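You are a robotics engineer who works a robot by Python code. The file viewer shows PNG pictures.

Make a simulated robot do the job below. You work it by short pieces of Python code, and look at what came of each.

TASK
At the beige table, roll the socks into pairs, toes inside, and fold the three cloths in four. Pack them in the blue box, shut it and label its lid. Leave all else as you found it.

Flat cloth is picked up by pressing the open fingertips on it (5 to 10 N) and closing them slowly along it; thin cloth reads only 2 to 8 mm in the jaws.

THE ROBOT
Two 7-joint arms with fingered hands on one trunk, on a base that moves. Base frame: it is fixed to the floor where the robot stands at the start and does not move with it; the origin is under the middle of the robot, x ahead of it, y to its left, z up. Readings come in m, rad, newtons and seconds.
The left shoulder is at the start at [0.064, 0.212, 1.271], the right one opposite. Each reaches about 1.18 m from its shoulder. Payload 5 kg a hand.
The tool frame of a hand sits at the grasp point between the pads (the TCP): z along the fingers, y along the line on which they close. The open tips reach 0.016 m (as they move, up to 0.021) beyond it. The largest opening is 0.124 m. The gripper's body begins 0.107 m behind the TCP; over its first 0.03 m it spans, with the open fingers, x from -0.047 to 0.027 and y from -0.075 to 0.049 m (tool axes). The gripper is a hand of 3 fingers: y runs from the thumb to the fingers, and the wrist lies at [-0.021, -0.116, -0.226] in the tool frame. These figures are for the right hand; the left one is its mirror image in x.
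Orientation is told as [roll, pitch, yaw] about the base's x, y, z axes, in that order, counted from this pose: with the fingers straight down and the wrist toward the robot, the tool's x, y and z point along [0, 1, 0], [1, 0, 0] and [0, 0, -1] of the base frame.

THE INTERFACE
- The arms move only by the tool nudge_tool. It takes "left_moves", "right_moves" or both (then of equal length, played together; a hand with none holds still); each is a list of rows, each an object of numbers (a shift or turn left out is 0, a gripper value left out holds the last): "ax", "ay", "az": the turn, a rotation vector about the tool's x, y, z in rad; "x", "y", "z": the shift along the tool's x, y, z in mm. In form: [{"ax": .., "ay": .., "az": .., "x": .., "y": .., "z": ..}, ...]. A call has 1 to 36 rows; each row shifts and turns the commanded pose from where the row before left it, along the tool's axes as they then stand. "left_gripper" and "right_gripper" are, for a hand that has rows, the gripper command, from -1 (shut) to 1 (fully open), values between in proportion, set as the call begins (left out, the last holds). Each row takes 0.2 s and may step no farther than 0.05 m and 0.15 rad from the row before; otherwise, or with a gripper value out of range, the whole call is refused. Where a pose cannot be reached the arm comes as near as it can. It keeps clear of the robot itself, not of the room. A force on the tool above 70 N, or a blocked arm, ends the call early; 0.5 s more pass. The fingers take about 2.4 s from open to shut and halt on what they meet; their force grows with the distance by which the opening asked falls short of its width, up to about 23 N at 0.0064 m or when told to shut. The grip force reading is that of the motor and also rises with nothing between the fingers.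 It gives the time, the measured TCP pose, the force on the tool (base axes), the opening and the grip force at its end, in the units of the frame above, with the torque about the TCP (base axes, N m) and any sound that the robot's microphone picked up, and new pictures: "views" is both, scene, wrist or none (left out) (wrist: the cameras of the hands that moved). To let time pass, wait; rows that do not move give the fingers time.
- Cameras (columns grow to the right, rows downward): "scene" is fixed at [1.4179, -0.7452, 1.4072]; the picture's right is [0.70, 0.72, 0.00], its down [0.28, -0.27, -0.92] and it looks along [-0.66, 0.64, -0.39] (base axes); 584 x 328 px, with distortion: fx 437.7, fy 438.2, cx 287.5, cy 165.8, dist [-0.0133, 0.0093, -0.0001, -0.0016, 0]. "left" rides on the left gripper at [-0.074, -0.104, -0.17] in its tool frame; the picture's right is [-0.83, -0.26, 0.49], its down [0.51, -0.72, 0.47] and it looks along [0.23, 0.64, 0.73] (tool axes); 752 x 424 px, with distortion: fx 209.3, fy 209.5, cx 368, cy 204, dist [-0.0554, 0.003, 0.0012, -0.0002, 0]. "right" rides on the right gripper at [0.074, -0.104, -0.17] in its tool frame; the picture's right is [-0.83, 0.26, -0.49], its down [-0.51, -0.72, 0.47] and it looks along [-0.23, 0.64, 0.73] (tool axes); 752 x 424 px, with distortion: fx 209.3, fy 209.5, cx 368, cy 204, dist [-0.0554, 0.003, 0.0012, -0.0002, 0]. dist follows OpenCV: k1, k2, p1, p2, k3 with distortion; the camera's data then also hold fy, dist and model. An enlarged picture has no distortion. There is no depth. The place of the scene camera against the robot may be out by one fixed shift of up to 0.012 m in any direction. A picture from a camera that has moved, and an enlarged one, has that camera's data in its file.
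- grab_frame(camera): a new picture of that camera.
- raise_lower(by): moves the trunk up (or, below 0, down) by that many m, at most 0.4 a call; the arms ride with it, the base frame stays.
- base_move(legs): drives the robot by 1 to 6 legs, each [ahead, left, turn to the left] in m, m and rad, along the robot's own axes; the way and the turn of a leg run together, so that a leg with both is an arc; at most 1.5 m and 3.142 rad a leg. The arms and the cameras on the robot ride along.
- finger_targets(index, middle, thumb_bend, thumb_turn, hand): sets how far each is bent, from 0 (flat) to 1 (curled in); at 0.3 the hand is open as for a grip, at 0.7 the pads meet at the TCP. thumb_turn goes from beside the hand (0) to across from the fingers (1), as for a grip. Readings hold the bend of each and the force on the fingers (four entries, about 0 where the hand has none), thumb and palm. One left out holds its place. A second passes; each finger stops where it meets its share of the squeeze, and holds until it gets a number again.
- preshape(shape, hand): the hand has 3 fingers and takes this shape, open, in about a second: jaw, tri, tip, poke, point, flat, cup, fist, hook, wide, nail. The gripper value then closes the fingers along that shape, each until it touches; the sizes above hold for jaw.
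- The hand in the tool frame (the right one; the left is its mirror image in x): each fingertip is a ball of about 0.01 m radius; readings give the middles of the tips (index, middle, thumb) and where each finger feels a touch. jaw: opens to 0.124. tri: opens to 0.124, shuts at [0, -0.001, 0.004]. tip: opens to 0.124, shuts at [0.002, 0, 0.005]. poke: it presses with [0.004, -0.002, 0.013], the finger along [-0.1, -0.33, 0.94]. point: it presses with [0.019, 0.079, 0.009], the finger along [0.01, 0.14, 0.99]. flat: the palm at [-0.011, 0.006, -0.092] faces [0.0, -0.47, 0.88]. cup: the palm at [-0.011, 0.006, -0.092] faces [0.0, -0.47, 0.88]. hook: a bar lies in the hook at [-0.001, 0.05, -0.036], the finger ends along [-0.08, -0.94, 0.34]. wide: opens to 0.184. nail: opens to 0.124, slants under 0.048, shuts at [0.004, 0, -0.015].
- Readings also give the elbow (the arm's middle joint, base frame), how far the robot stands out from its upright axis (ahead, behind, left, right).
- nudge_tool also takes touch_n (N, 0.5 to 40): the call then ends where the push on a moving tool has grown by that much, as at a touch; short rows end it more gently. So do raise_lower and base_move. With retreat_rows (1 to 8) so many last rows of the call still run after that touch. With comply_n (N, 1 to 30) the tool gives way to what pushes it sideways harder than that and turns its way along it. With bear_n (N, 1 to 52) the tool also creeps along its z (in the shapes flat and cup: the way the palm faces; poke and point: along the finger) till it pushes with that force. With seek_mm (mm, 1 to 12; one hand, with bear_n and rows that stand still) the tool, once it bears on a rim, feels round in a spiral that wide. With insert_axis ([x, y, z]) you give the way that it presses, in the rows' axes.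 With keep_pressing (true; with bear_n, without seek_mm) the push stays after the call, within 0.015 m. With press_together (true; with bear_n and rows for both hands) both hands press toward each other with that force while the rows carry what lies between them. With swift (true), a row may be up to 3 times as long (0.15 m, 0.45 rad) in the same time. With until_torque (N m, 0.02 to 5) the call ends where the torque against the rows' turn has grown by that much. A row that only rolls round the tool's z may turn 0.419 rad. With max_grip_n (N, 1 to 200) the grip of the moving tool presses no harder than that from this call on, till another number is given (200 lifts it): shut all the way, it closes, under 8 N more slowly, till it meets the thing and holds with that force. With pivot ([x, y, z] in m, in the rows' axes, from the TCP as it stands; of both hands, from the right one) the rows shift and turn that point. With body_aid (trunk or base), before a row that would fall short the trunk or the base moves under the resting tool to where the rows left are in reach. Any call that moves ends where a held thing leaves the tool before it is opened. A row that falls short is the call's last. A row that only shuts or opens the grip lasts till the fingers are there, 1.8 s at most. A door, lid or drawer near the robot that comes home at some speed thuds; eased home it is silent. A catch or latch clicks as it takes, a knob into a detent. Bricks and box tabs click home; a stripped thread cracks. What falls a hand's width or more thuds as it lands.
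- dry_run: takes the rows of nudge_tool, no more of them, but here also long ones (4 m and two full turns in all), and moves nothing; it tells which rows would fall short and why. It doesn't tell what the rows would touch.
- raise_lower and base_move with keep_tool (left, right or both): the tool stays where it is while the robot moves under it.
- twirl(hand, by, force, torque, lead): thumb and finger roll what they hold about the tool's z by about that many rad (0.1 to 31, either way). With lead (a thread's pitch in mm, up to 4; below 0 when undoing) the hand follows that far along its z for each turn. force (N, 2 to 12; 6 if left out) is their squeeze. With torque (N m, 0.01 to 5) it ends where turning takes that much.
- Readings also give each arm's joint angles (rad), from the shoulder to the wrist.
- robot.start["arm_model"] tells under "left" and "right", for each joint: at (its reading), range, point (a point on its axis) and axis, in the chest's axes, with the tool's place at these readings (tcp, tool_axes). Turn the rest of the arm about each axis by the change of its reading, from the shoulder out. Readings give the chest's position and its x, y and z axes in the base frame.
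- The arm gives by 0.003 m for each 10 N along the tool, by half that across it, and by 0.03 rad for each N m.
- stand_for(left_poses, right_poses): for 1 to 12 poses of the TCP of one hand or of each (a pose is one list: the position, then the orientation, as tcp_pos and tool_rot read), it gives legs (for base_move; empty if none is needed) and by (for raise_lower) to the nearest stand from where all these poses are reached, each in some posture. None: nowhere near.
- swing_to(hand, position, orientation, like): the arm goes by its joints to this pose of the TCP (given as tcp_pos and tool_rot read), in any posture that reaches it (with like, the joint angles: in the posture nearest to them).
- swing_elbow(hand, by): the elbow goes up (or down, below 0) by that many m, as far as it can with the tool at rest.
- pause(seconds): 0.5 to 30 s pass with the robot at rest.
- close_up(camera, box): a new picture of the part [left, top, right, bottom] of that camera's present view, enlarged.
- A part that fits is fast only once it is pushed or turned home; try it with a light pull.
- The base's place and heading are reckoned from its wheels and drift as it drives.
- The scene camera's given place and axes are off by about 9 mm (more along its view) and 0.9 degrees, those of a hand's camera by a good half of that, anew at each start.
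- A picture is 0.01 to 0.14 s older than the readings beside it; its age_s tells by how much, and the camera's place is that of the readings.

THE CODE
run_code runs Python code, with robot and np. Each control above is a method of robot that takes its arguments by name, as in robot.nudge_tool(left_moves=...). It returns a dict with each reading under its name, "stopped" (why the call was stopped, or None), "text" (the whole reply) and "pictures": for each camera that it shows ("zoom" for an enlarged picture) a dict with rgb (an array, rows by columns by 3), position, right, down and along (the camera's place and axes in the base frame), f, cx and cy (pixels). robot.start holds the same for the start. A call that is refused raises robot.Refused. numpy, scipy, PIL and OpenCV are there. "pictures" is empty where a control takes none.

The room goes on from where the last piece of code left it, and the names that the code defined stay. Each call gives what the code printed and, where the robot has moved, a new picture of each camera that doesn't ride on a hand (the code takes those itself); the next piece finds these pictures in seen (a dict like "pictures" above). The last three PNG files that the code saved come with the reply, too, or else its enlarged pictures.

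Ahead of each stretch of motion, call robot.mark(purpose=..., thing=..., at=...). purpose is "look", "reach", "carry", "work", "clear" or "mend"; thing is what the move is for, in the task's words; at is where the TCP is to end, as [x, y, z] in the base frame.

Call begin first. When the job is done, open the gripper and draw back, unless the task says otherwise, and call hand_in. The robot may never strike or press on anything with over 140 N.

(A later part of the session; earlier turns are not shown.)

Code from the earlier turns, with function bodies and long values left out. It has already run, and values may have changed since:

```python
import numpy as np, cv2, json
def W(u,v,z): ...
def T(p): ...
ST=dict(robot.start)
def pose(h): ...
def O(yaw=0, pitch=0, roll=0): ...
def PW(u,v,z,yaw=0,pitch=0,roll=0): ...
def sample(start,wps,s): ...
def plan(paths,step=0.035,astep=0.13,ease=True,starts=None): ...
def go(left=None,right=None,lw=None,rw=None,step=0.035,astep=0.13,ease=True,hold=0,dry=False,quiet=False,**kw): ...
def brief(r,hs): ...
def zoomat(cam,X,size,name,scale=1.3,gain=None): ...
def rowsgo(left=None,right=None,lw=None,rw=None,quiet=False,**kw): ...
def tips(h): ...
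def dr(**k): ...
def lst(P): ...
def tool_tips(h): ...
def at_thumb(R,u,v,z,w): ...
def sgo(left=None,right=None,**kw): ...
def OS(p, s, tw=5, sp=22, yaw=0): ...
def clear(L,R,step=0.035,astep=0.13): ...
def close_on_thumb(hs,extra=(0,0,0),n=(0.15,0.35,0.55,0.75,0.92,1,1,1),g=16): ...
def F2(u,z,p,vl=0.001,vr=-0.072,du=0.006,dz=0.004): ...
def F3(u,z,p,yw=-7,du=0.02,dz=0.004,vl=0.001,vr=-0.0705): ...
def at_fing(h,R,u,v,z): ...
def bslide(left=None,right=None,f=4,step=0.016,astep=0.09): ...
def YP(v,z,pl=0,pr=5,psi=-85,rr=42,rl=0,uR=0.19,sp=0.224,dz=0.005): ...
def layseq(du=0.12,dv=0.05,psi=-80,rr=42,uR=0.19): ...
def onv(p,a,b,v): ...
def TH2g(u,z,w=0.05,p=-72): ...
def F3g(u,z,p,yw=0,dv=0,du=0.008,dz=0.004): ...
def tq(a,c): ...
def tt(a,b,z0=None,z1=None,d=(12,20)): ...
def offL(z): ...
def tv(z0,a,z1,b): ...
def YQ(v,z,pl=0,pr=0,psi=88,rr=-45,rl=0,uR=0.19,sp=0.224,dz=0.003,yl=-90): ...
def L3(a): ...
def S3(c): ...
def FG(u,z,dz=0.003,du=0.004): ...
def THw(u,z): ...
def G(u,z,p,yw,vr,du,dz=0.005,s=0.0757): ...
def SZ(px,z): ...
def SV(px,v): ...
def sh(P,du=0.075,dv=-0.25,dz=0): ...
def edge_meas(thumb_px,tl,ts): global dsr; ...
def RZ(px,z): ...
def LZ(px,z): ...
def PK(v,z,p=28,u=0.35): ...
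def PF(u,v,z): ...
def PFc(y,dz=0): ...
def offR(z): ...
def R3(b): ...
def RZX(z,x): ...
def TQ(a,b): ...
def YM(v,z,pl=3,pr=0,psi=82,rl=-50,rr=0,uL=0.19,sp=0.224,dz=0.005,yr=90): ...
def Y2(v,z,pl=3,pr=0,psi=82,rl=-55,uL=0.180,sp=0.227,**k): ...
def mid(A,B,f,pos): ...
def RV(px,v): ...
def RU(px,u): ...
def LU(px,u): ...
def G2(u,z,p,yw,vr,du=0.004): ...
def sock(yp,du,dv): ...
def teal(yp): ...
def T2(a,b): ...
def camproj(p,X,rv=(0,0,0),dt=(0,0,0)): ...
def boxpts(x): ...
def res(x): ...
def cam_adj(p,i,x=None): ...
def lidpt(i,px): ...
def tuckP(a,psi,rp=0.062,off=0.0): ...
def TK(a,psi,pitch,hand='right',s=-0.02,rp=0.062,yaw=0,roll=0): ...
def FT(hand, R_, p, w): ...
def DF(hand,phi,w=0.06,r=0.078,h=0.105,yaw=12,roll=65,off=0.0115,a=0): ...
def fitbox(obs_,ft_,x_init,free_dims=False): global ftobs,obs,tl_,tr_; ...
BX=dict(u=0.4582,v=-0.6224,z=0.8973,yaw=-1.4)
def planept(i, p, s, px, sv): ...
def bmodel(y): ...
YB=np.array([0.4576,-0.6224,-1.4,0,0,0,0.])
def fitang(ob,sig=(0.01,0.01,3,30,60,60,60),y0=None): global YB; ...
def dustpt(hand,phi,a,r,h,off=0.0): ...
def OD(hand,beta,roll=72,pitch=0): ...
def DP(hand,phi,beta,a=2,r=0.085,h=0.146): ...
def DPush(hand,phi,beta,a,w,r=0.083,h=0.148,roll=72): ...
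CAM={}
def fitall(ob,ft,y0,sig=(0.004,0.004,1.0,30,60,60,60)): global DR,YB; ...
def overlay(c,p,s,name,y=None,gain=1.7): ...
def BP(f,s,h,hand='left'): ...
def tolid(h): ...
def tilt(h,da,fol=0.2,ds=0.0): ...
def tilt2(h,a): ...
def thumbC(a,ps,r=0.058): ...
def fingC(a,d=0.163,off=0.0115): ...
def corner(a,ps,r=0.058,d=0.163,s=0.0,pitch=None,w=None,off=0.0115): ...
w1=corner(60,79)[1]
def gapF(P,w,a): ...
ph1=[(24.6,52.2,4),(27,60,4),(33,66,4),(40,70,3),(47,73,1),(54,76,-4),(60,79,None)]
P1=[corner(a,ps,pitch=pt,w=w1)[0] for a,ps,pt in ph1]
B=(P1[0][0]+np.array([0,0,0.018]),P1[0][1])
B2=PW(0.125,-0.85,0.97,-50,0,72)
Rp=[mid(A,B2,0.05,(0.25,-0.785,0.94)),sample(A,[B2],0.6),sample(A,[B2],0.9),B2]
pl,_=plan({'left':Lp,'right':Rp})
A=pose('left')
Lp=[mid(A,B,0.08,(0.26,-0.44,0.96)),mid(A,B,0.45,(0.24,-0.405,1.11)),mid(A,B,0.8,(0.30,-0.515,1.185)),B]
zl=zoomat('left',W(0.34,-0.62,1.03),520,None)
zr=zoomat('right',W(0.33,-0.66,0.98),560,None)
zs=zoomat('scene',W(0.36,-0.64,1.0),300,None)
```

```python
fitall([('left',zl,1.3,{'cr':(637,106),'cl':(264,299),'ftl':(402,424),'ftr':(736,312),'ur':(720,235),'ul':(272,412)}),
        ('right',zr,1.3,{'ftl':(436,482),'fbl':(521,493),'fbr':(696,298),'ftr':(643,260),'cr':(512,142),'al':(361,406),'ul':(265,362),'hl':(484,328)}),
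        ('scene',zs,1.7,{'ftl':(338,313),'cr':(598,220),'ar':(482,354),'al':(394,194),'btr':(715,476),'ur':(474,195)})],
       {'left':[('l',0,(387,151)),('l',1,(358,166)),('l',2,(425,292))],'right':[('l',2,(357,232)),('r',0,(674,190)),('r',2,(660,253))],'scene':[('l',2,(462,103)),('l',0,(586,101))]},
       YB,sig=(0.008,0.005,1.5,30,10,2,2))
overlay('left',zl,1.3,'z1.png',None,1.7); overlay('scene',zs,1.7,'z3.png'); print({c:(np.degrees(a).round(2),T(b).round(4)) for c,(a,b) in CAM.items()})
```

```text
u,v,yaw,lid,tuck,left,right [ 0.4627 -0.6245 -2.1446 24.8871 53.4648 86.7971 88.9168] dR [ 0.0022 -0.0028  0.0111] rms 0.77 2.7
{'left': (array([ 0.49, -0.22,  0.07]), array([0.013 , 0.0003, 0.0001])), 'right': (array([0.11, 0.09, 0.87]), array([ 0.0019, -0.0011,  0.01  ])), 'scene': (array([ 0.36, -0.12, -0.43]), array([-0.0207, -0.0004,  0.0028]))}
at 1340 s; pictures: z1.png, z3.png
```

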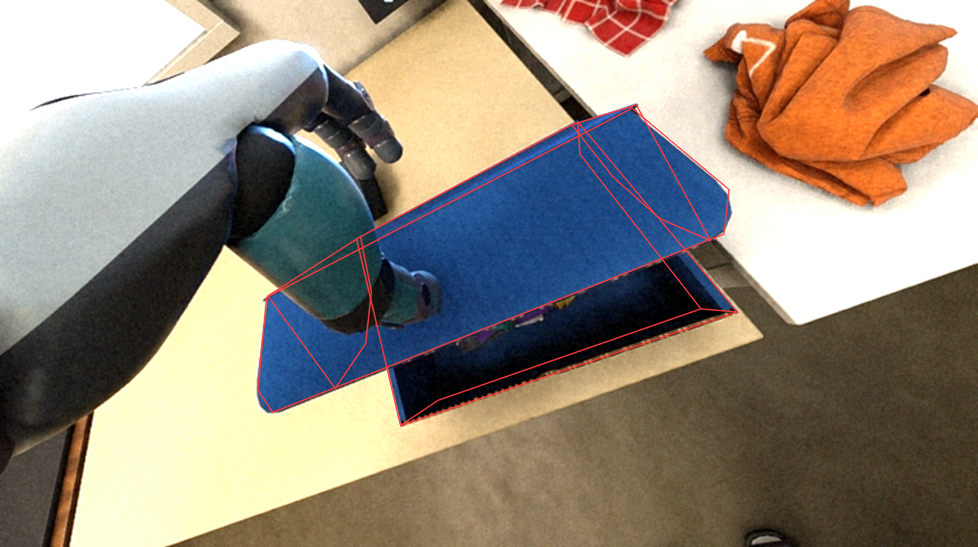

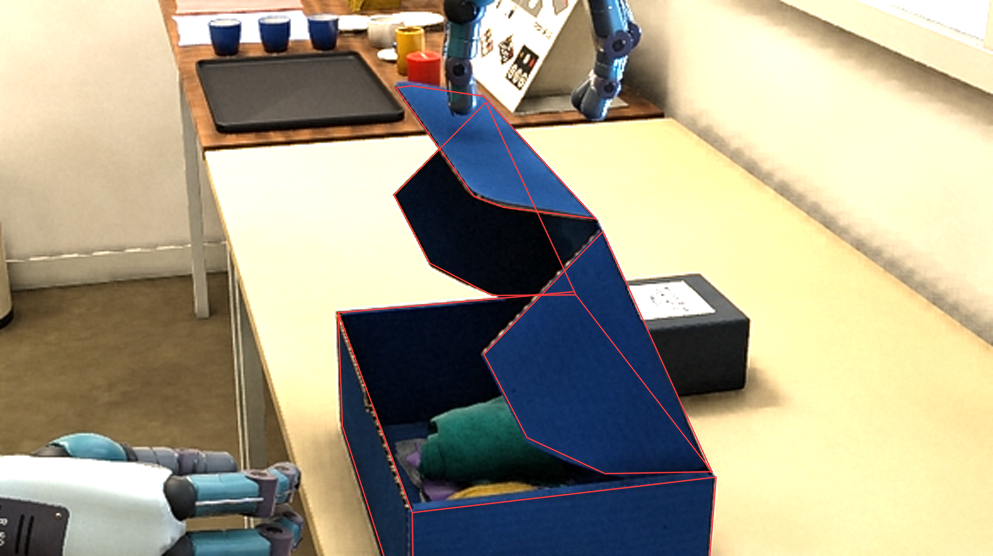

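```python
w1=corner(60,79,r=0.056)[1]; print(w1)
ph1=[(24.9,53.5,4,0.062),(26,59,4,0.0615),(30,64,4,0.0605),(35,68,3,0.0595),(40,71,2,0.0585),(45,73,0,0.058),(50,75,-4,0.057),(55,77,-8,0.0565),(59,79,None,0.056)]
P1=[corner(a,ps,r=rr,pitch=pt,w=0.0757)[0] for a,ps,pt,rr in ph1]
robot.mark(purpose='work',thing='blue box lid',at=list(corner(71,105)[0][0]))
r=rowsgo(left=P1,touch_n=8,max_grip_n=200)
print(tips('left'),r.get('left_touch'))
y=YB.copy(); y[3:]=[59,79,90,90]
zr=zoomat('right',W(0.27,-0.64,0.93),400,None); zs=zoomat('scene',W(0.33,-0.66,0.93),200,None)
overlay('right',zr,1.3,'z2.png',y,2.0); overlay('scene',zs,1.7,'z3.png',y)
```

```text
0.07405395780528079
t=1347.5 stopped=None
 left: [ 0.2824 -0.6182  0.9865] ypr=[ -2.  -12.   -0.2] F=[-1.4  1.2  2.3] w=0.0766 gf=0.0 ff=[0.0, 0.1, 0.0, 0.0, 2.7, 0.1] elb=[ 0.01 -0.17  1.11] q=[ 1.02  0.57 -1.25  2.1   0.2  -1.54  1.28] 
[[ 0.3303 -0.6276  0.991 ]
 [ 0.3299 -0.6033  0.9918]
 [ 0.2354 -0.6166  0.9724]] [None, None, [0.0001, -0.0438, 0.0113]]
at 1348 s; pictures: scene, z2.png, z3.png
```

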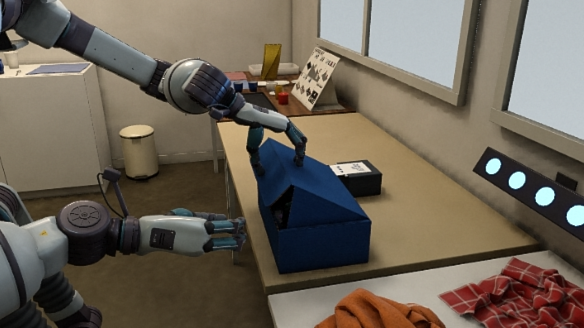

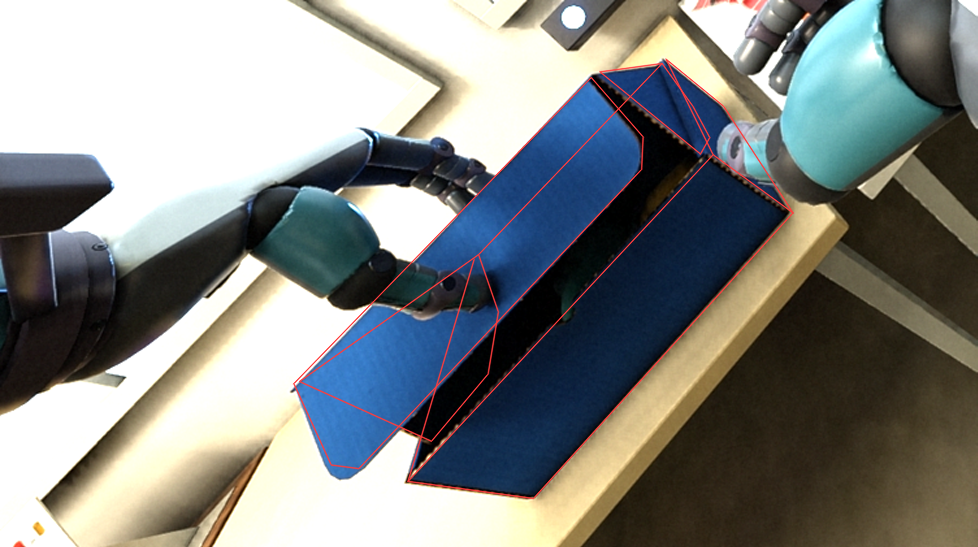

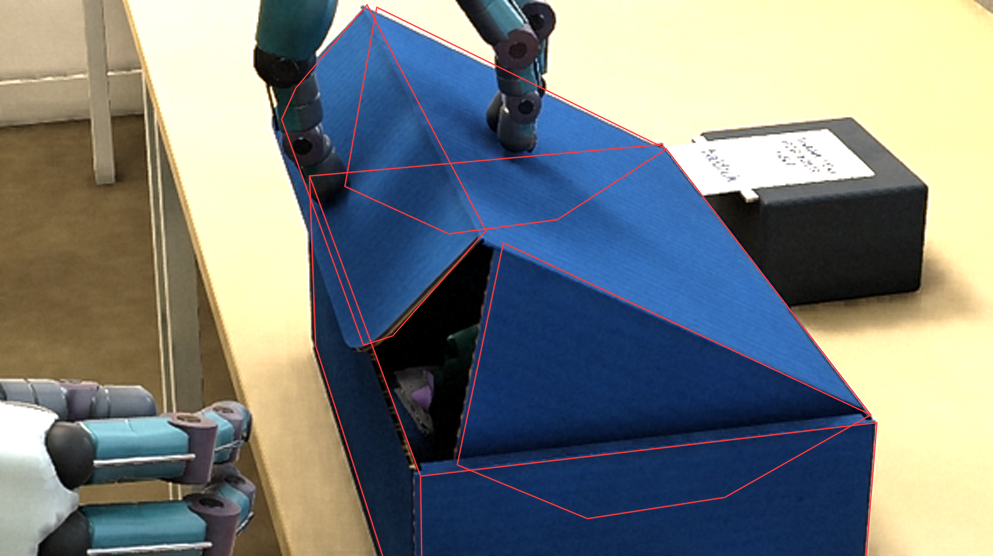

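```python
for a,ps in [(60.5,89),(61.5,99)]:
    P,ww,pt=corner(a,ps,r=0.055,off=0.0075); A=pose('left')
    r=rowsgo(left=[sample(A,[P],0.55),P],lw=ww)
    print(ww,r.get('left_touch'))
y=YB.copy(); y[3:]=[62,95,90,90]
zr=zoomat('right',W(0.27,-0.64,0.93),400,None); zs=zoomat('scene',W(0.33,-0.66,0.93),200,None)
overlay('right',zr,1.3,'z2.png',y,2.0); overlay('scene',zs,1.7,'z3.png',y)
```

```text
t=1348.4 stopped=None
 left: [ 0.2826 -0.6183  0.9766] ypr=[ -2.1 -16.9  -0.1] F=[-1.7  0.9  2.1] w=0.0699 gf=4.8 ff=[0.6, 0.5, 0.0, 0.0, 2.6, 0.0] elb=[ 0.   -0.16  1.1 ] q=[ 0.99  0.58 -1.28  2.12  0.07 -1.5   1.31] 
0.06580577484675973 [[-0.0078, 0.0377, 0.0116], [0.0175, 0.0407, 0.0147], [0.0002, -0.0408, 0.0103]]
t=1349.5 stopped=None
 left: [ 0.2839 -0.6167  0.9693] ypr=[ -2.2 -23.5   0.2] F=[-1.4  1.5  2.2] w=0.0566 gf=4.9 ff=[0.6, 1.2, 0.1, 0.1, 2.8, 0.1] elb=[-0.01 -0.16  1.1 ] q=[ 0.97  0.6  -1.34  2.12 -0.1  -1.47  1.37] 
0.06031384529147689 [[-0.0072, 0.031, 0.0107], [0.0158, 0.0345, 0.0144], [-0.0005, -0.0352, 0.0122]]
at 1350 s; pictures: scene, z2.png, z3.png
```

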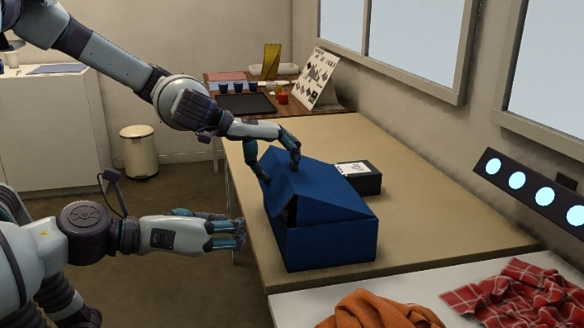

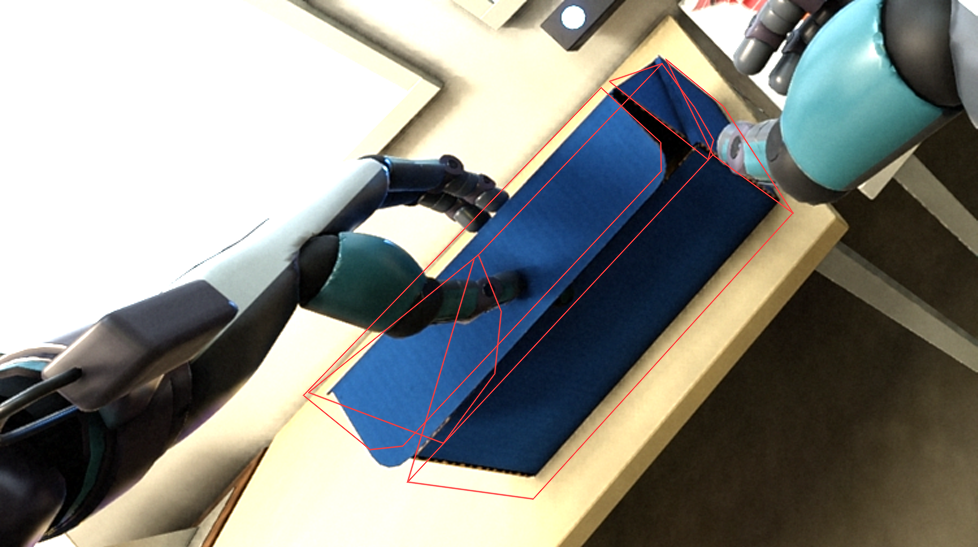

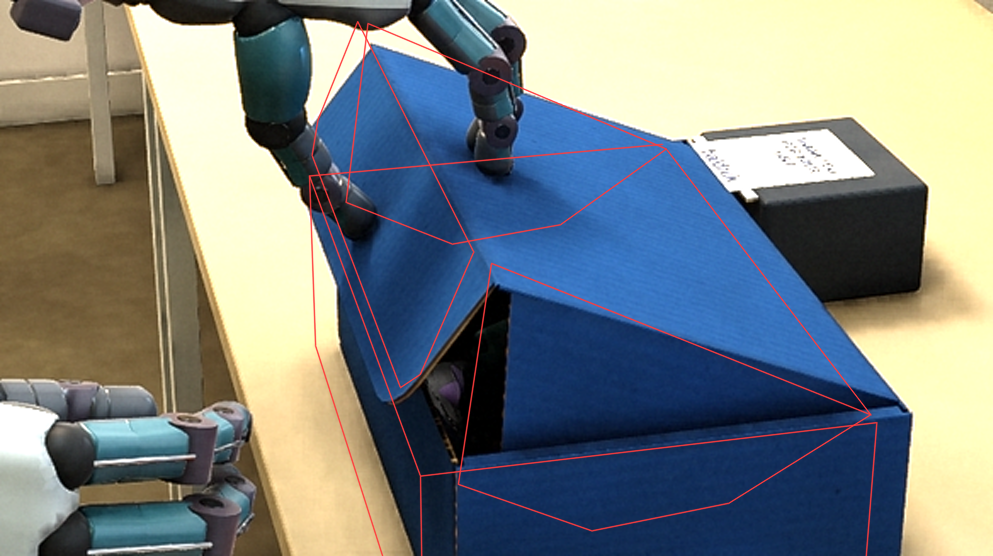

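```python
fitall([('right',zr,1.3,{'ftl':(412,457),'fbl':(536,476),'fbr':(778,201),'cr':(611,89),'cl':(328,391),'ul':(400,465),'hr':(659,58)}),
        ('scene',zs,1.7,{'ftr':(456,466),'cr':(494,284),'cl':(371,45),'btr':(912,411),'btl':(686,139),'ur':(386,402),'fbl':(341,337)})],
       {'right':[('l',2,(516,284)),('r',0,(753,55)),('r',2,(738,145))],'scene':[('l',2,(356,221)),('l',0,(494,160)),('r',0,(232,423))]},
       [0.48,-0.6245,-2.1,67,75,90,90],sig=(0.015,0.005,2,30,20,2,2))
overlay('right',zr,1.3,'z2.png',None,2.0); overlay('scene',zs,1.7,'z3.png'); print(tips('left'))
print('tip',tuckP(YB[3],YB[4],0.0789))
```

```text
u,v,yaw,lid,tuck,left,right [ 0.4827 -0.6163 -1.947  67.0047 75.5748 90.     90.    ] dR [0.0053 0.0035 0.0074] rms 0.91 2.4
[[ 0.3206 -0.626   0.9799]
 [ 0.3217 -0.6025  0.98  ]
 [ 0.2488 -0.6157  0.9499]]
tip (np.float64(0.2430982115876778), np.float64(0.02015689894410784))
at 1350 s; pictures: z2.png, z3.png
```

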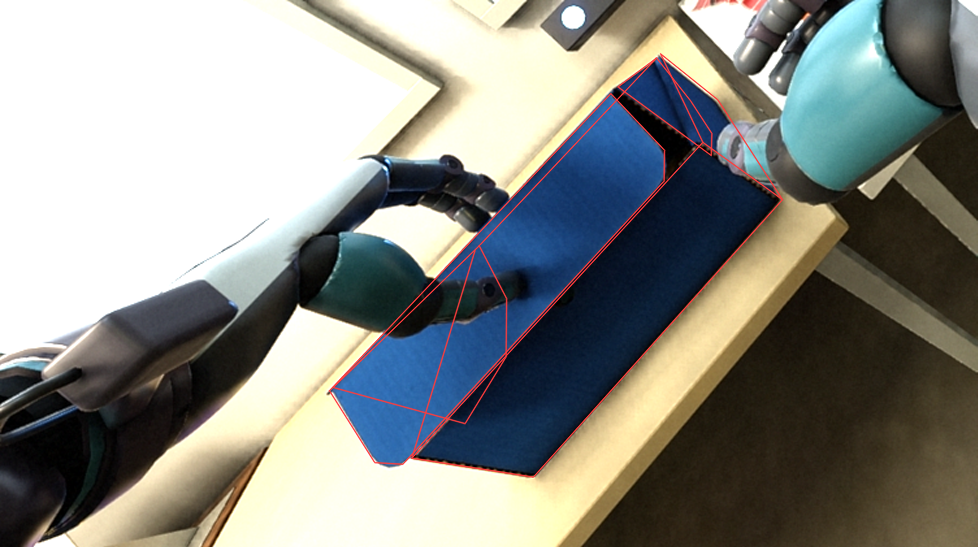

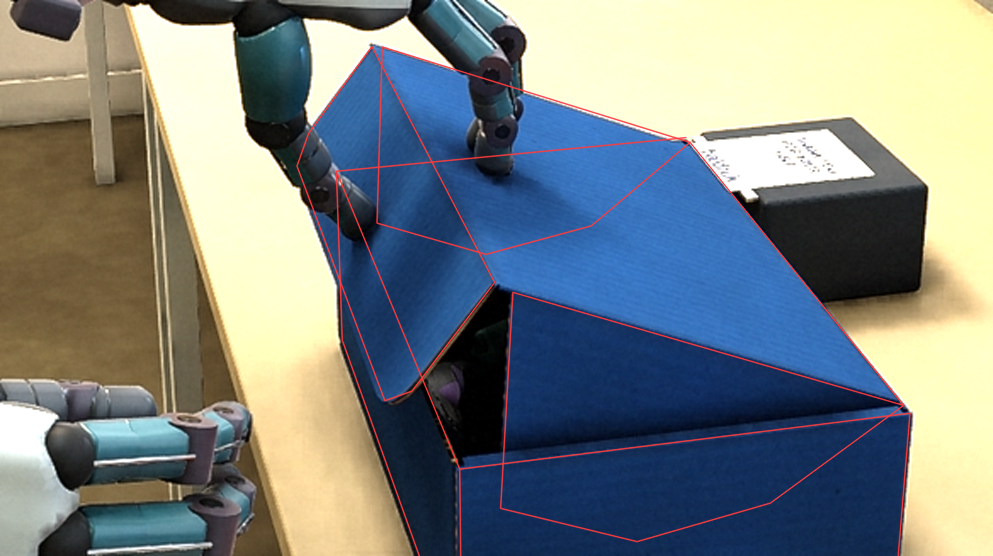

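```python
RB=O(BX['yaw']+3,10,45)
def brace(f,s=-0.01,z=-0.014): return at_thumb(RB,*BP(f,s,z,'right'),0.0)
A=pose('right'); B=brace(-0.03)
Rp=[mid(A,B,0.35,(0.32,-0.895,1.0)),mid(A,B,0.8,(0.485,-0.80,0.985)),mid(A,B,1.0,(0.525,-0.665,0.925)),B]
print(dr(right=Rp+[brace(0.01)])); print([float(x) for x in clear([pose('left')]*4,Rp)])
robot.mark(purpose='reach',thing='blue box',at=list(B[0]))
r=sgo(right=Rp,rw=0.0,step=[0.04,0.04,0.03,0.018],max_grip_n=8)
print(tips('right'))
zr=zoomat('right',W(0.48,-0.63,0.89),300,'z2.png',gain=1.8); zl=zoomat('left',W(0.27,-0.68,0.92),420,'z1.png',gain=1.8); zs=zoomat('scene',W(0.36,-0.66,0.93),220,'z3.png',1.7,gain=1.7)
```

```text
20 rows: every row is in reach
[0.203, 0.206, 0.213, 0.226, 0.239, 0.256, 0.266, 0.265, 0.259, 0.258, 0.26, 0.268, 0.256, 0.243, 0.233, 0.226, 0.212, 0.19, 0.181]
t=1351.6 stopped=stopped in row 7 (left hand): the held thing left the tool; the commanded pose is now the measured one
 right: [ 0.2965 -0.8888  0.9966] ypr=[-33.7   0.4  62.9] F=[-0.6  0.  -1.5] w=0.0 gf=2.6 ff=[0.0, 0.0, 0.1, 0.0, 0.0, 0.0] elb=[-0.28 -1.24  1.15] q=[ 0.2   1.1  -0.48  2.06  0.1  -0.45  2.24] 
  err right [-222.  -256.   120.6] 41.5
[[ 0.3059 -0.8855  1.0019]
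 [ 0.2977 -0.8943  0.9814]
 [ 0.2891 -0.881   0.995 ]]
at 1353 s; pictures: scene, z2.png, z1.png, z3.png
```

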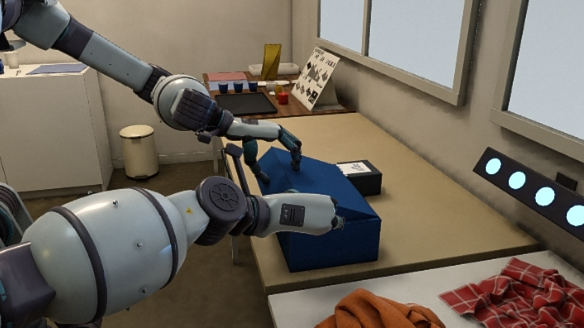

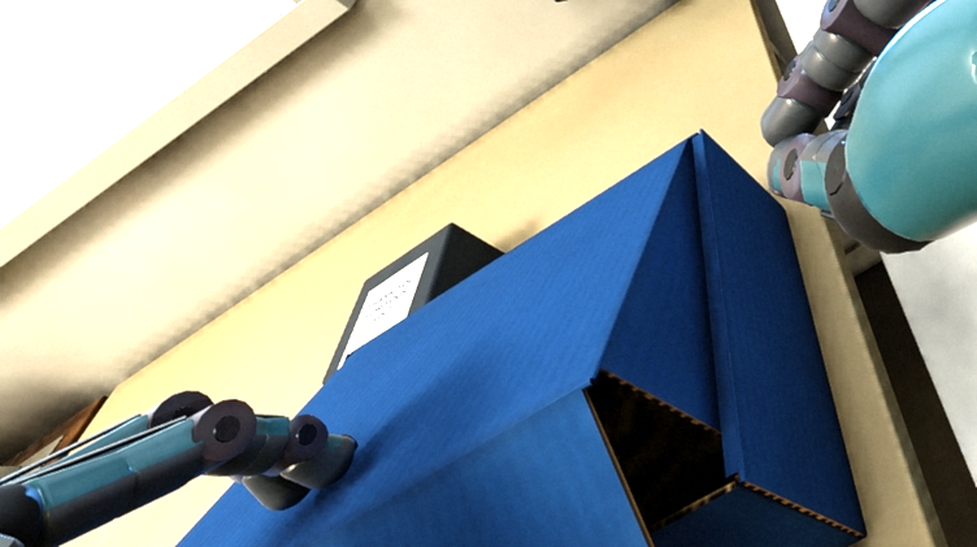

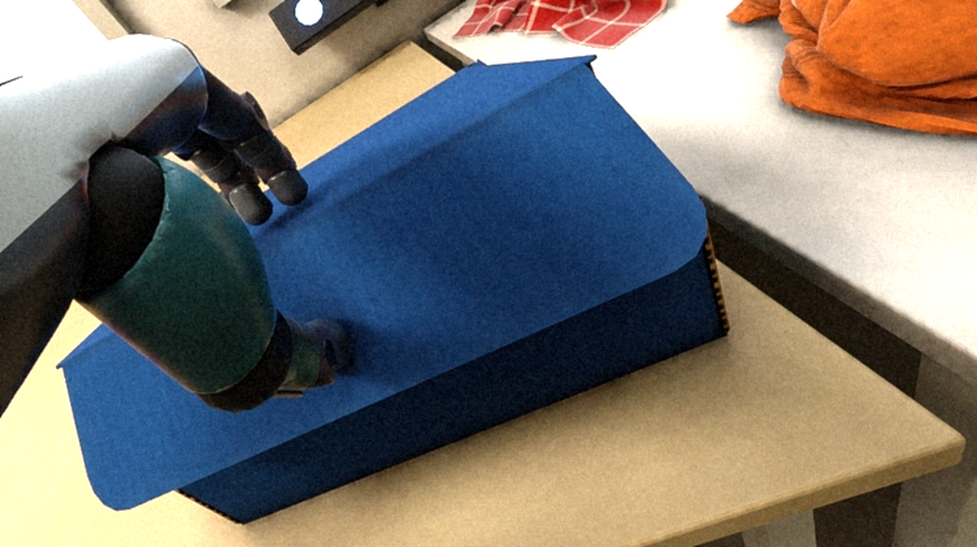

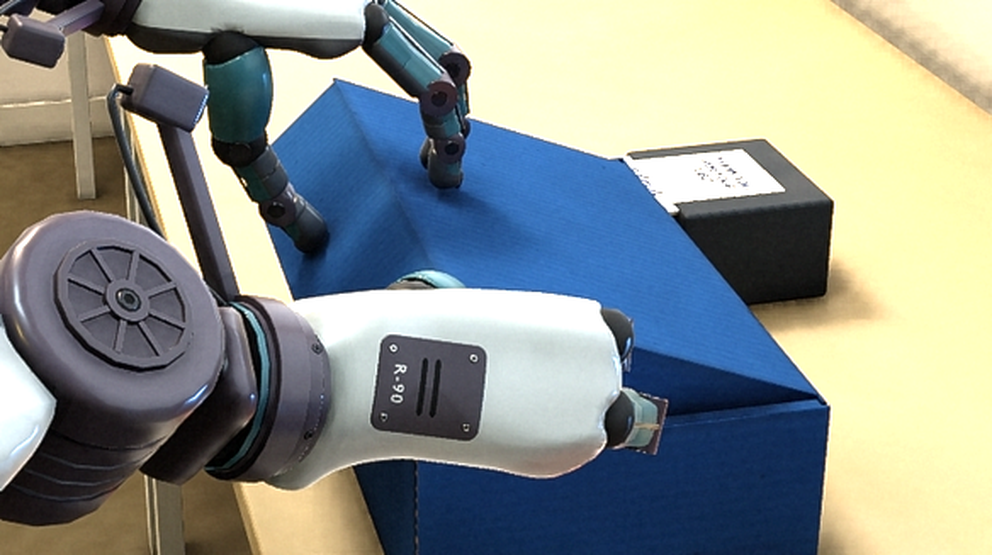

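```python
brief(ST|{'text':''},['left'])
fitall([('left',zl,1.3,{'cr':(594,57),'cl':(58,366),'fbl':(243,523),'fbr':(728,334),'ul':(130,509),'ur':(690,263)}),
        ('right',zr,1.3,{'ftr':(736,479),'fbr':(863,536),'cr':(586,386),'btr':(704,130),'dr':(599,371)}),
        ('scene',zs,1.7,{'cl':(333,80),'btr':(830,405),'btl':(622,159)})],
       {'left':[('l',0,(289,187)),('l',1,(254,208)),('l',2,(330,345))],'right':[('r',0,(783,122)),('r',2,(790,172)),('l',0,(333,458))],'scene':[('l',2,(311,238)),('l',0,(445,175))]},
       [0.488,-0.618,-2.0,67,70,90,90],sig=(0.015,0.005,2,30,20,2,2))
overlay('left',zl,1.3,'z1.png',None,1.8); overlay('scene',zs,1.7,'z3.png'); print(tips('left'))
```

```text
t=1351.6 stopped=stopped in row 7 (left hand): the held thing left the tool; the commanded pose is now the measured one
 left: [ 0.2817 -0.6173  0.9712] ypr=[ -2.2 -23.6   0.1] F=[-0.2  0.8  1.5] w=0.0599 gf=0.0 ff=[0.0, 0.1, 0.0, 0.0, 0.8, 0.0] elb=[-0.01 -0.16  1.1 ] q=[ 0.97  0.6  -1.34  2.12 -0.09 -1.47  1.36] 
  >> 
u,v,yaw,lid,tuck,left,right [ 0.4872 -0.6191 -1.9172 68.2008 69.3701 90.     90.    ] dR [ 0.0024 -0.0024  0.0124] rms 1.02 3.0
[[ 0.319  -0.6271  0.9829]
 [ 0.3209 -0.6027  0.9827]
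 [ 0.2454 -0.6162  0.9513]]
at 1353 s; pictures: z1.png, z3.png
```

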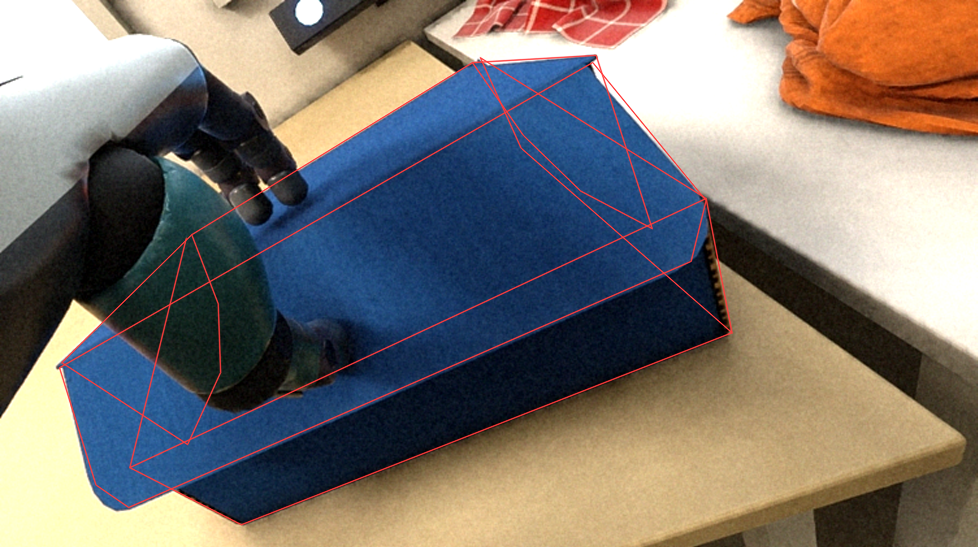

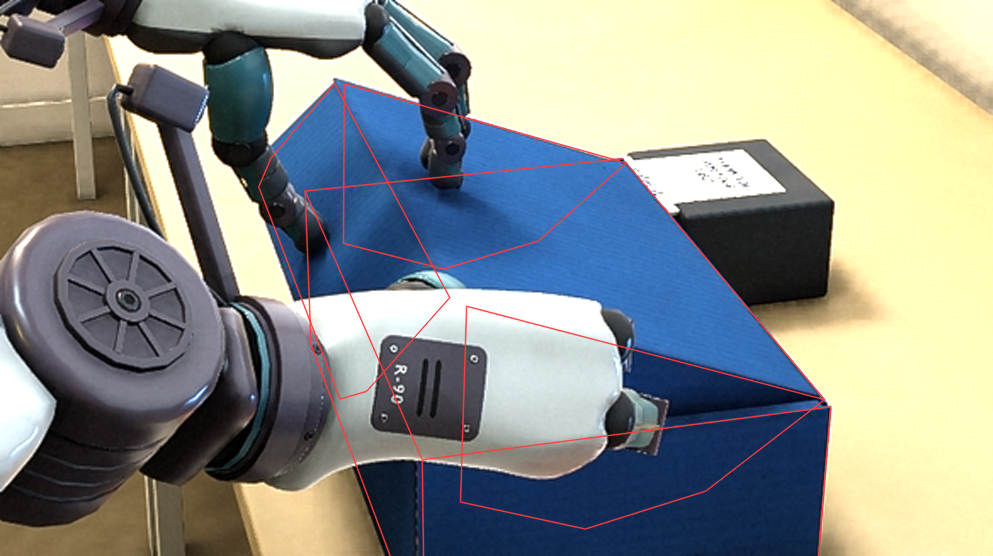

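```python
A=pose('right'); B=brace(-0.028,s=-0.005)
Rp=[mid(A,B,0.7,(0.485,-0.80,0.985)),mid(A,B,1.0,(0.53,-0.66,0.925)),B]
r=sgo(right=Rp,step=[0.04,0.03,0.018])
print(tips('right'))
r=go(right=[brace(-0.012,s=-0.005)],step=0.004,touch_n=1.0,ease=False)
print(tips('right'),ST.get('right_touch'))
zr=zoomat('right',W(0.48,-0.63,0.89),300,'z2.png',gain=1.8); zs=zoomat('scene',W(0.36,-0.66,0.93),220,None); overlay('scene',zs,1.7,'z3.png')
```

```text
t=1356.2 stopped=None
 right: [ 0.5257 -0.6229  0.8675] ypr=[ 0.8 10.2 45.2] F=[-1.2  0.8 -2.8] w=0.0 gf=8.1 ff=[0.0, 0.0, 0.0, 0.1, 0.1, 0.0] elb=[ 0.05 -0.98  1.11] q=[ 1.07  0.41 -1.08  1.03  1.43 -0.66  0.58] 
  err right [ 1.6  1.6 -3.5] 0.4
[[ 0.531  -0.6141  0.8681]
 [ 0.5259 -0.6314  0.8523]
 [ 0.5174 -0.6208  0.8666]]
t=1357.8 stopped=stopped in row 5 (right hand): the force on the tool changed by as much as was asked; the commanded pose now lies on the row's line, as far along as the tool got
 right: [ 0.5133 -0.6241  0.8705] ypr=[ 1.3 10.1 45.1] F=[0.1 0.4 0.1] w=0.0 gf=8.1 ff=[0.1, 0.0, 0.0, 0.1, 0.0, 0.0] elb=[ 0.04 -1.    1.11] q=[ 1.06  0.44 -1.09  1.09  1.4  -0.66  0.61] 
  err right [ 5.2 -0.1 -0.5] 0.3
[[ 0.5188 -0.615   0.8717]
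 [ 0.5136 -0.6326  0.8553]
 [ 0.5049 -0.622   0.8696]] [[0.0091, 0.0016, 0.0073], [-0.0145, -0.002, 0.0082], [-0.0014, -0.0071, -0.0015]]
at 1358 s; pictures: scene, z2.png, z3.png
```

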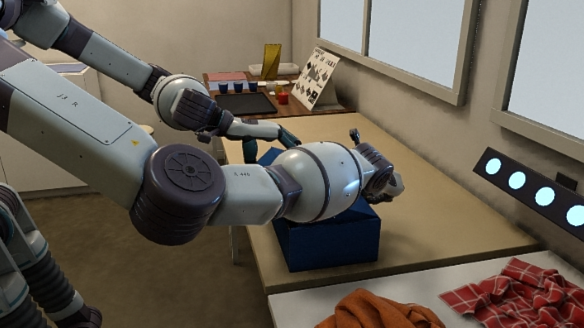

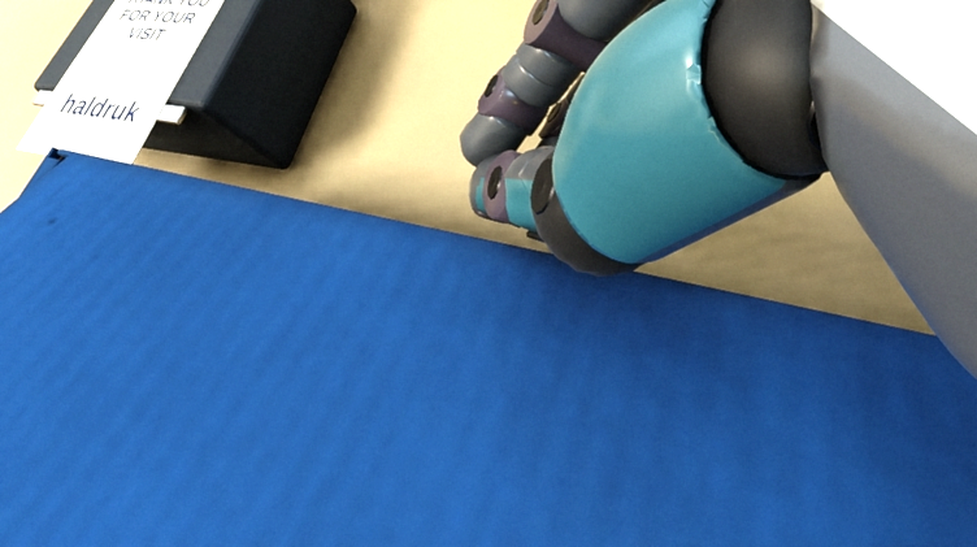

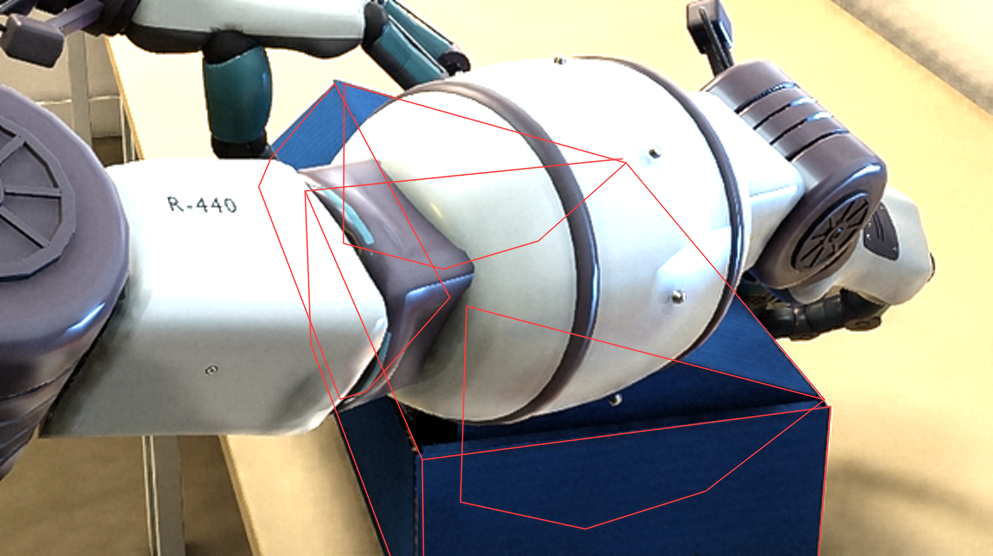

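```python
def LT(u,z,pitch,w=0.0599,v=-0.6162): R_=O(-2,pitch,0); return (W(u,v,z)-R_@tool_tips('left')[2],R_)
pr,Rr=pose('right')
L=[LT(0.2454,0.952,-28),LT(0.2455,0.953,-33),LT(0.246,0.954,-37),LT(0.247,0.954,-40),LT(0.248,0.9535,-42)]
R=[(pr+W(-d,0,0),Rr) for d in (0.003,0.008,0.013,0.018,0.022)]
robot.mark(purpose='work',thing='blue box lid',at=list(L[-1][0]))
r=rowsgo(left=L,right=R)
print(tips('left'),tips('right'),ST.get('left_touch'))
zl=zoomat('left',W(0.26,-0.66,0.92),480,'z1.png',gain=2.0); zs=zoomat('scene',W(0.30,-0.70,0.90),130,'z3.png',1.7,gain=2.0); zr=zoomat('right',W(0.44,-0.55,0.9),400,'z2.png',gain=1.6)
```

```text
t=1359.3 stopped=None
 left: [ 0.2753 -0.6175  0.9842] ypr=[ -2.2 -41.5   0. ] F=[-3.9  1.7  1. ] w=0.0618 gf=0.0 ff=[0.0, 0.1, 0.0, 0.0, 4.0, 0.1] elb=[-0.03 -0.15  1.08] q=[ 0.89  0.62 -1.43  2.14 -0.53 -1.44  1.49]
 right: [ 0.4934 -0.6253  0.8719] ypr=[ 1.4 10.1 45.1] F=[6.1 0.  1.5] w=0.0 gf=8.1 ff=[0.1, 0.1, 0.0, 0.0, 6.3, 0.0] elb=[ 0.03 -1.01  1.11] q=[ 1.03  0.48 -1.09  1.17  1.36 -0.65  0.69] 
[[ 0.3072 -0.6272  1.0069]
 [ 0.3092 -0.6028  1.007 ]
 [ 0.2452 -0.6169  0.9527]] [[ 0.499  -0.6162  0.8731]
 [ 0.4938 -0.6338  0.8567]
 [ 0.486  -0.6245  0.8712]] [None, None, [-0.0036, -0.0469, 0.0169]]
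at 1359 s; pictures: scene, z1.png, z3.png, z2.png
```

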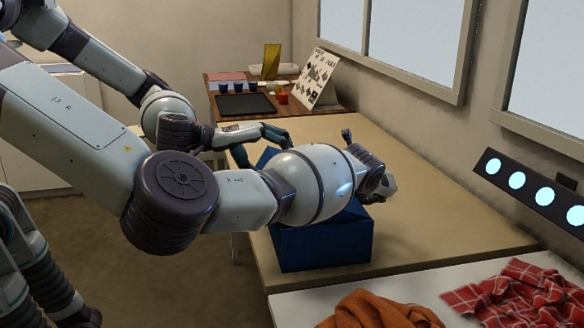

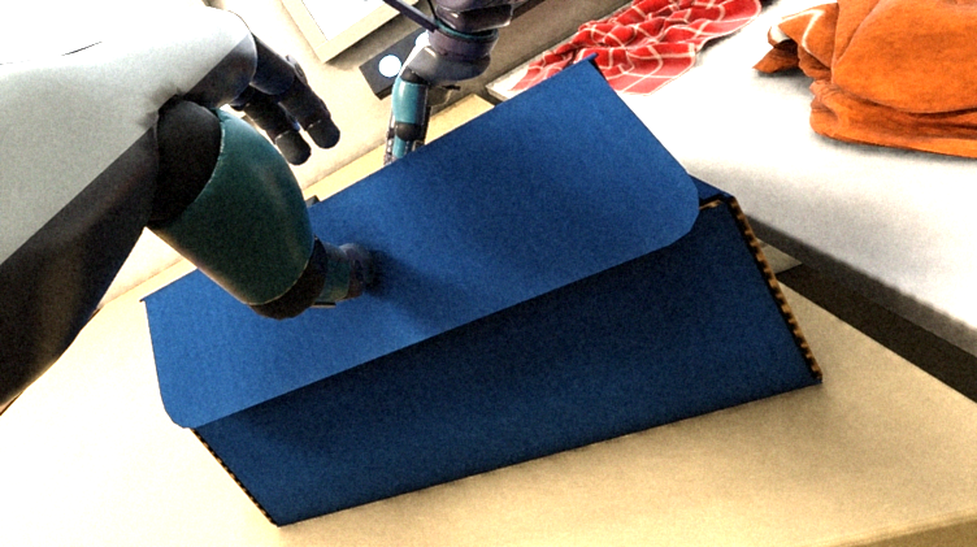

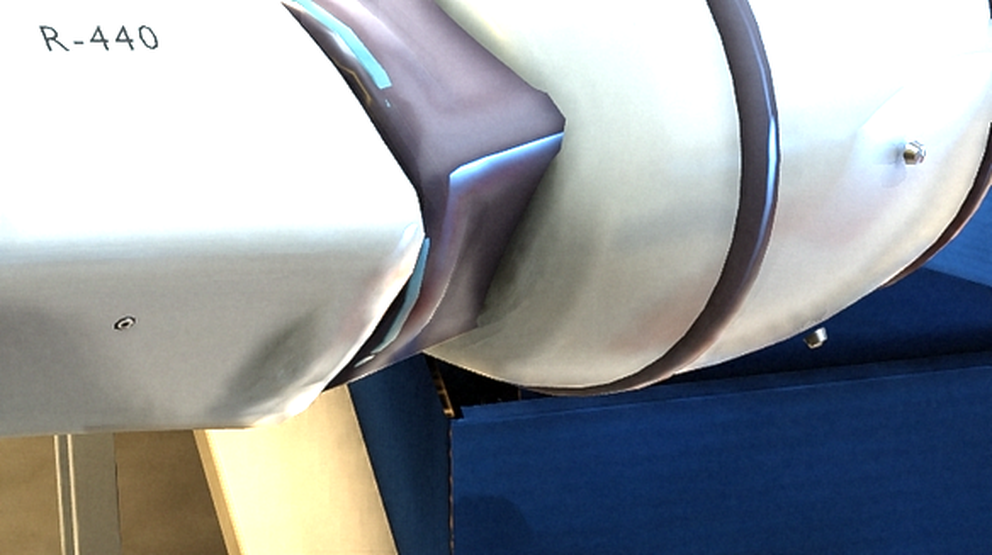

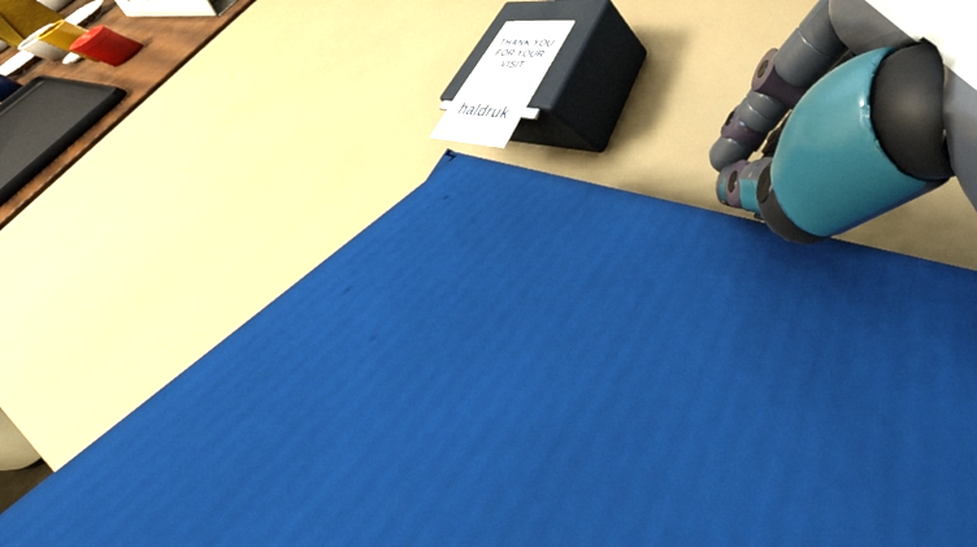

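```python
fitall([('left',zl,1.3,{'cr':(592,57),'cl':(142,301),'fbl':(277,525),'fbr':(822,380),'ftr':(733,195),'ul':(191,429),'ur':(672,243)}),
        ('right',zr,1.3,{'btl':(447,151)}),
        ('scene',zs,1.7,{'ftr':(452,418)})],
       {'left':[('l',0,(323,133)),('l',1,(294,149)),('l',2,(357,268))],'right':[('r',0,(725,157)),('r',2,(733,188))]},
       [0.469,-0.62,-2.0,64,88,90,90],sig=(0.01,0.005,2,30,20,2,2))
overlay('left',zl,1.3,'z1.png',None,2.0); print('tip',tuckP(YB[3],YB[4],0.0789))
t=tips('left')[2]; print('thumb f,z',BX['u']-t[0],t[2]-BX['z'])
```

```text
u,v,yaw,lid,tuck,left,right [ 0.472  -0.6206 -3.1846 68.2106 83.9312 90.     90.    ] dR [ 0.004  -0.0049  0.0102] rms 0.93 2.7
tip (np.float64(0.23372232589986103), np.float64(0.008937369321114427))
thumb f,z 0.22676852276208037 0.05542532386933241
at 1359 s; pictures: z1.png
```

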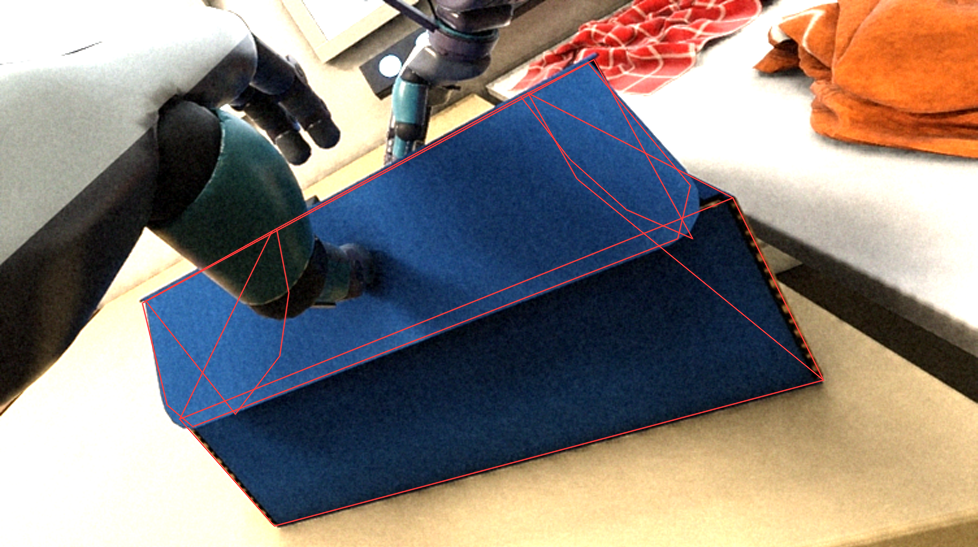

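```python
def LT(u,z,pitch,v=-0.6169): R_=O(-2.5,pitch,0); return (W(u,v,z)-R_@tool_tips('left')[2],R_)
L=[LT(0.2485,0.9555,-36),LT(0.2525,0.9585,-31),LT(0.257,0.961,-27),LT(0.262,0.9625,-25)]
r=rowsgo(left=L,touch_n=8)
print(tips('left'),ST.get('left_touch'),ST['right_finger forces'])
zl=zoomat('left',W(0.26,-0.66,0.92),480,'z1.png',gain=2.0); zs=zoomat('scene',W(0.30,-0.70,0.90),130,'z3.png',1.7,gain=2.0)
```

```text
t=1360.9 stopped=None
 left: [ 0.2986 -0.6186  0.985 ] ypr=[ -2.2 -24.9  -0.1] F=[-7.3  0.2  2.3] w=0.0622 gf=0.0 ff=[0.0, 0.1, 0.0, 0.0, 7.7, 0.0] elb=[-0.   -0.16  1.1 ] q=[ 0.98  0.59 -1.32  2.11 -0.09 -1.45  1.36] 
[[ 0.3357 -0.6285  0.9975]
 [ 0.3376 -0.6041  0.9973]
 [ 0.2604 -0.6175  0.9627]] [None, None, [0.0002, -0.0382, 0.0096]] [0.0, 0.0, 0.0, 0.0, 6.7, 0.0]
at 1361 s; pictures: scene, z1.png, z3.png
```

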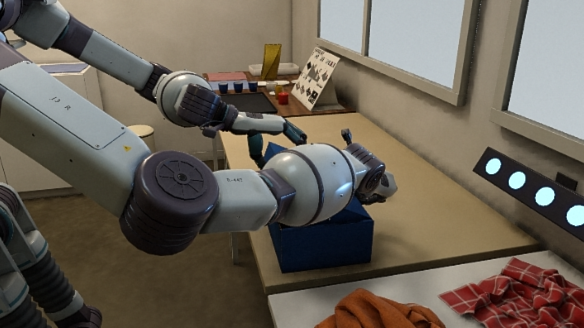

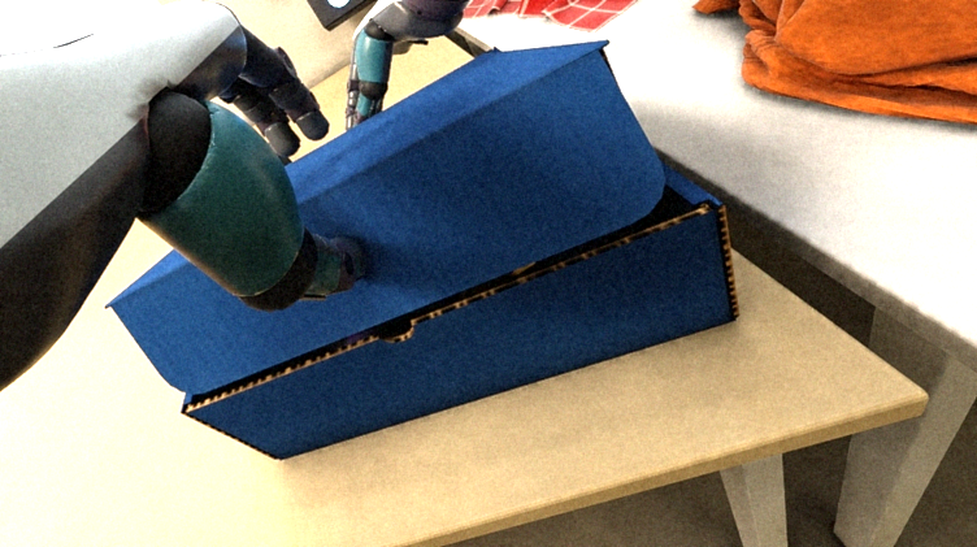

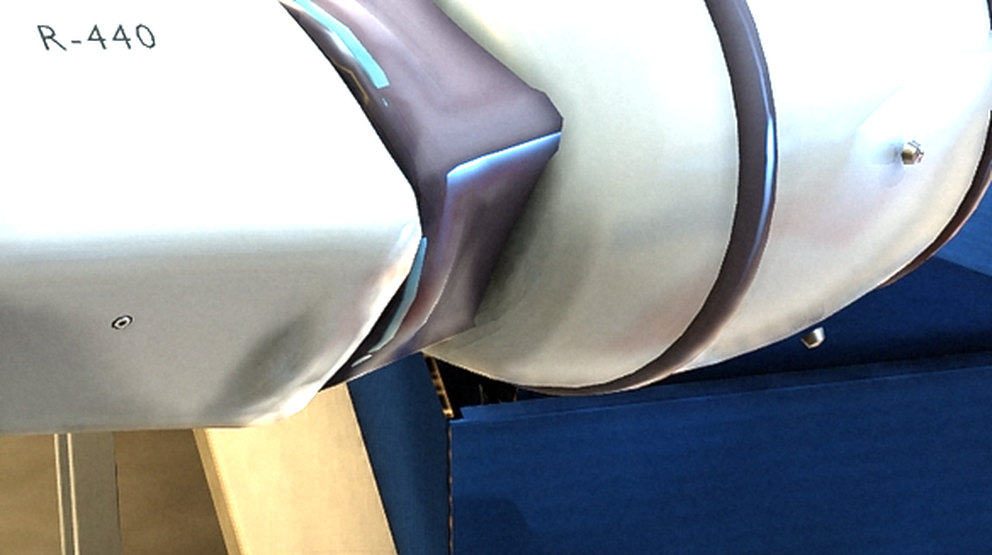

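```python
fitall([('left',zl,1.3,{'cr':(606,42),'cl':(107,306),'fbl':(277,460),'fbr':(738,319),'ftr':(725,205),'ftl':(182,411),'ul':(188,393),'ur':(650,213)}),
        ('scene',zs,1.7,{'ftr':(450,418)})],
       {'left':[('l',0,(313,125)),('l',1,(285,143)),('l',2,(348,262))]},
       [0.472,-0.6206,-3.1,65,105,90,90],sig=(0.004,0.004,1,30,20,2,2))
overlay('left',zl,1.3,'z1.png',None,2.0); print('tip',tuckP(YB[3],YB[4],0.0789))
t=tips('left')[2]; print('thumb f,z',BX['u']-t[0],t[2]-BX['z'])
```

```text
u,v,yaw,lid,tuck,left,right [ 0.4724 -0.6232 -2.8779 63.6694 94.5383 90.     90.    ] dR [ 0.002 -0.006  0.008] rms 0.8 2.7
tip (np.float64(0.219296033177952), np.float64(0.020771265655407017))
thumb f,z 0.21196460349384605 0.06544032672443467
at 1361 s; pictures: z1.png
```

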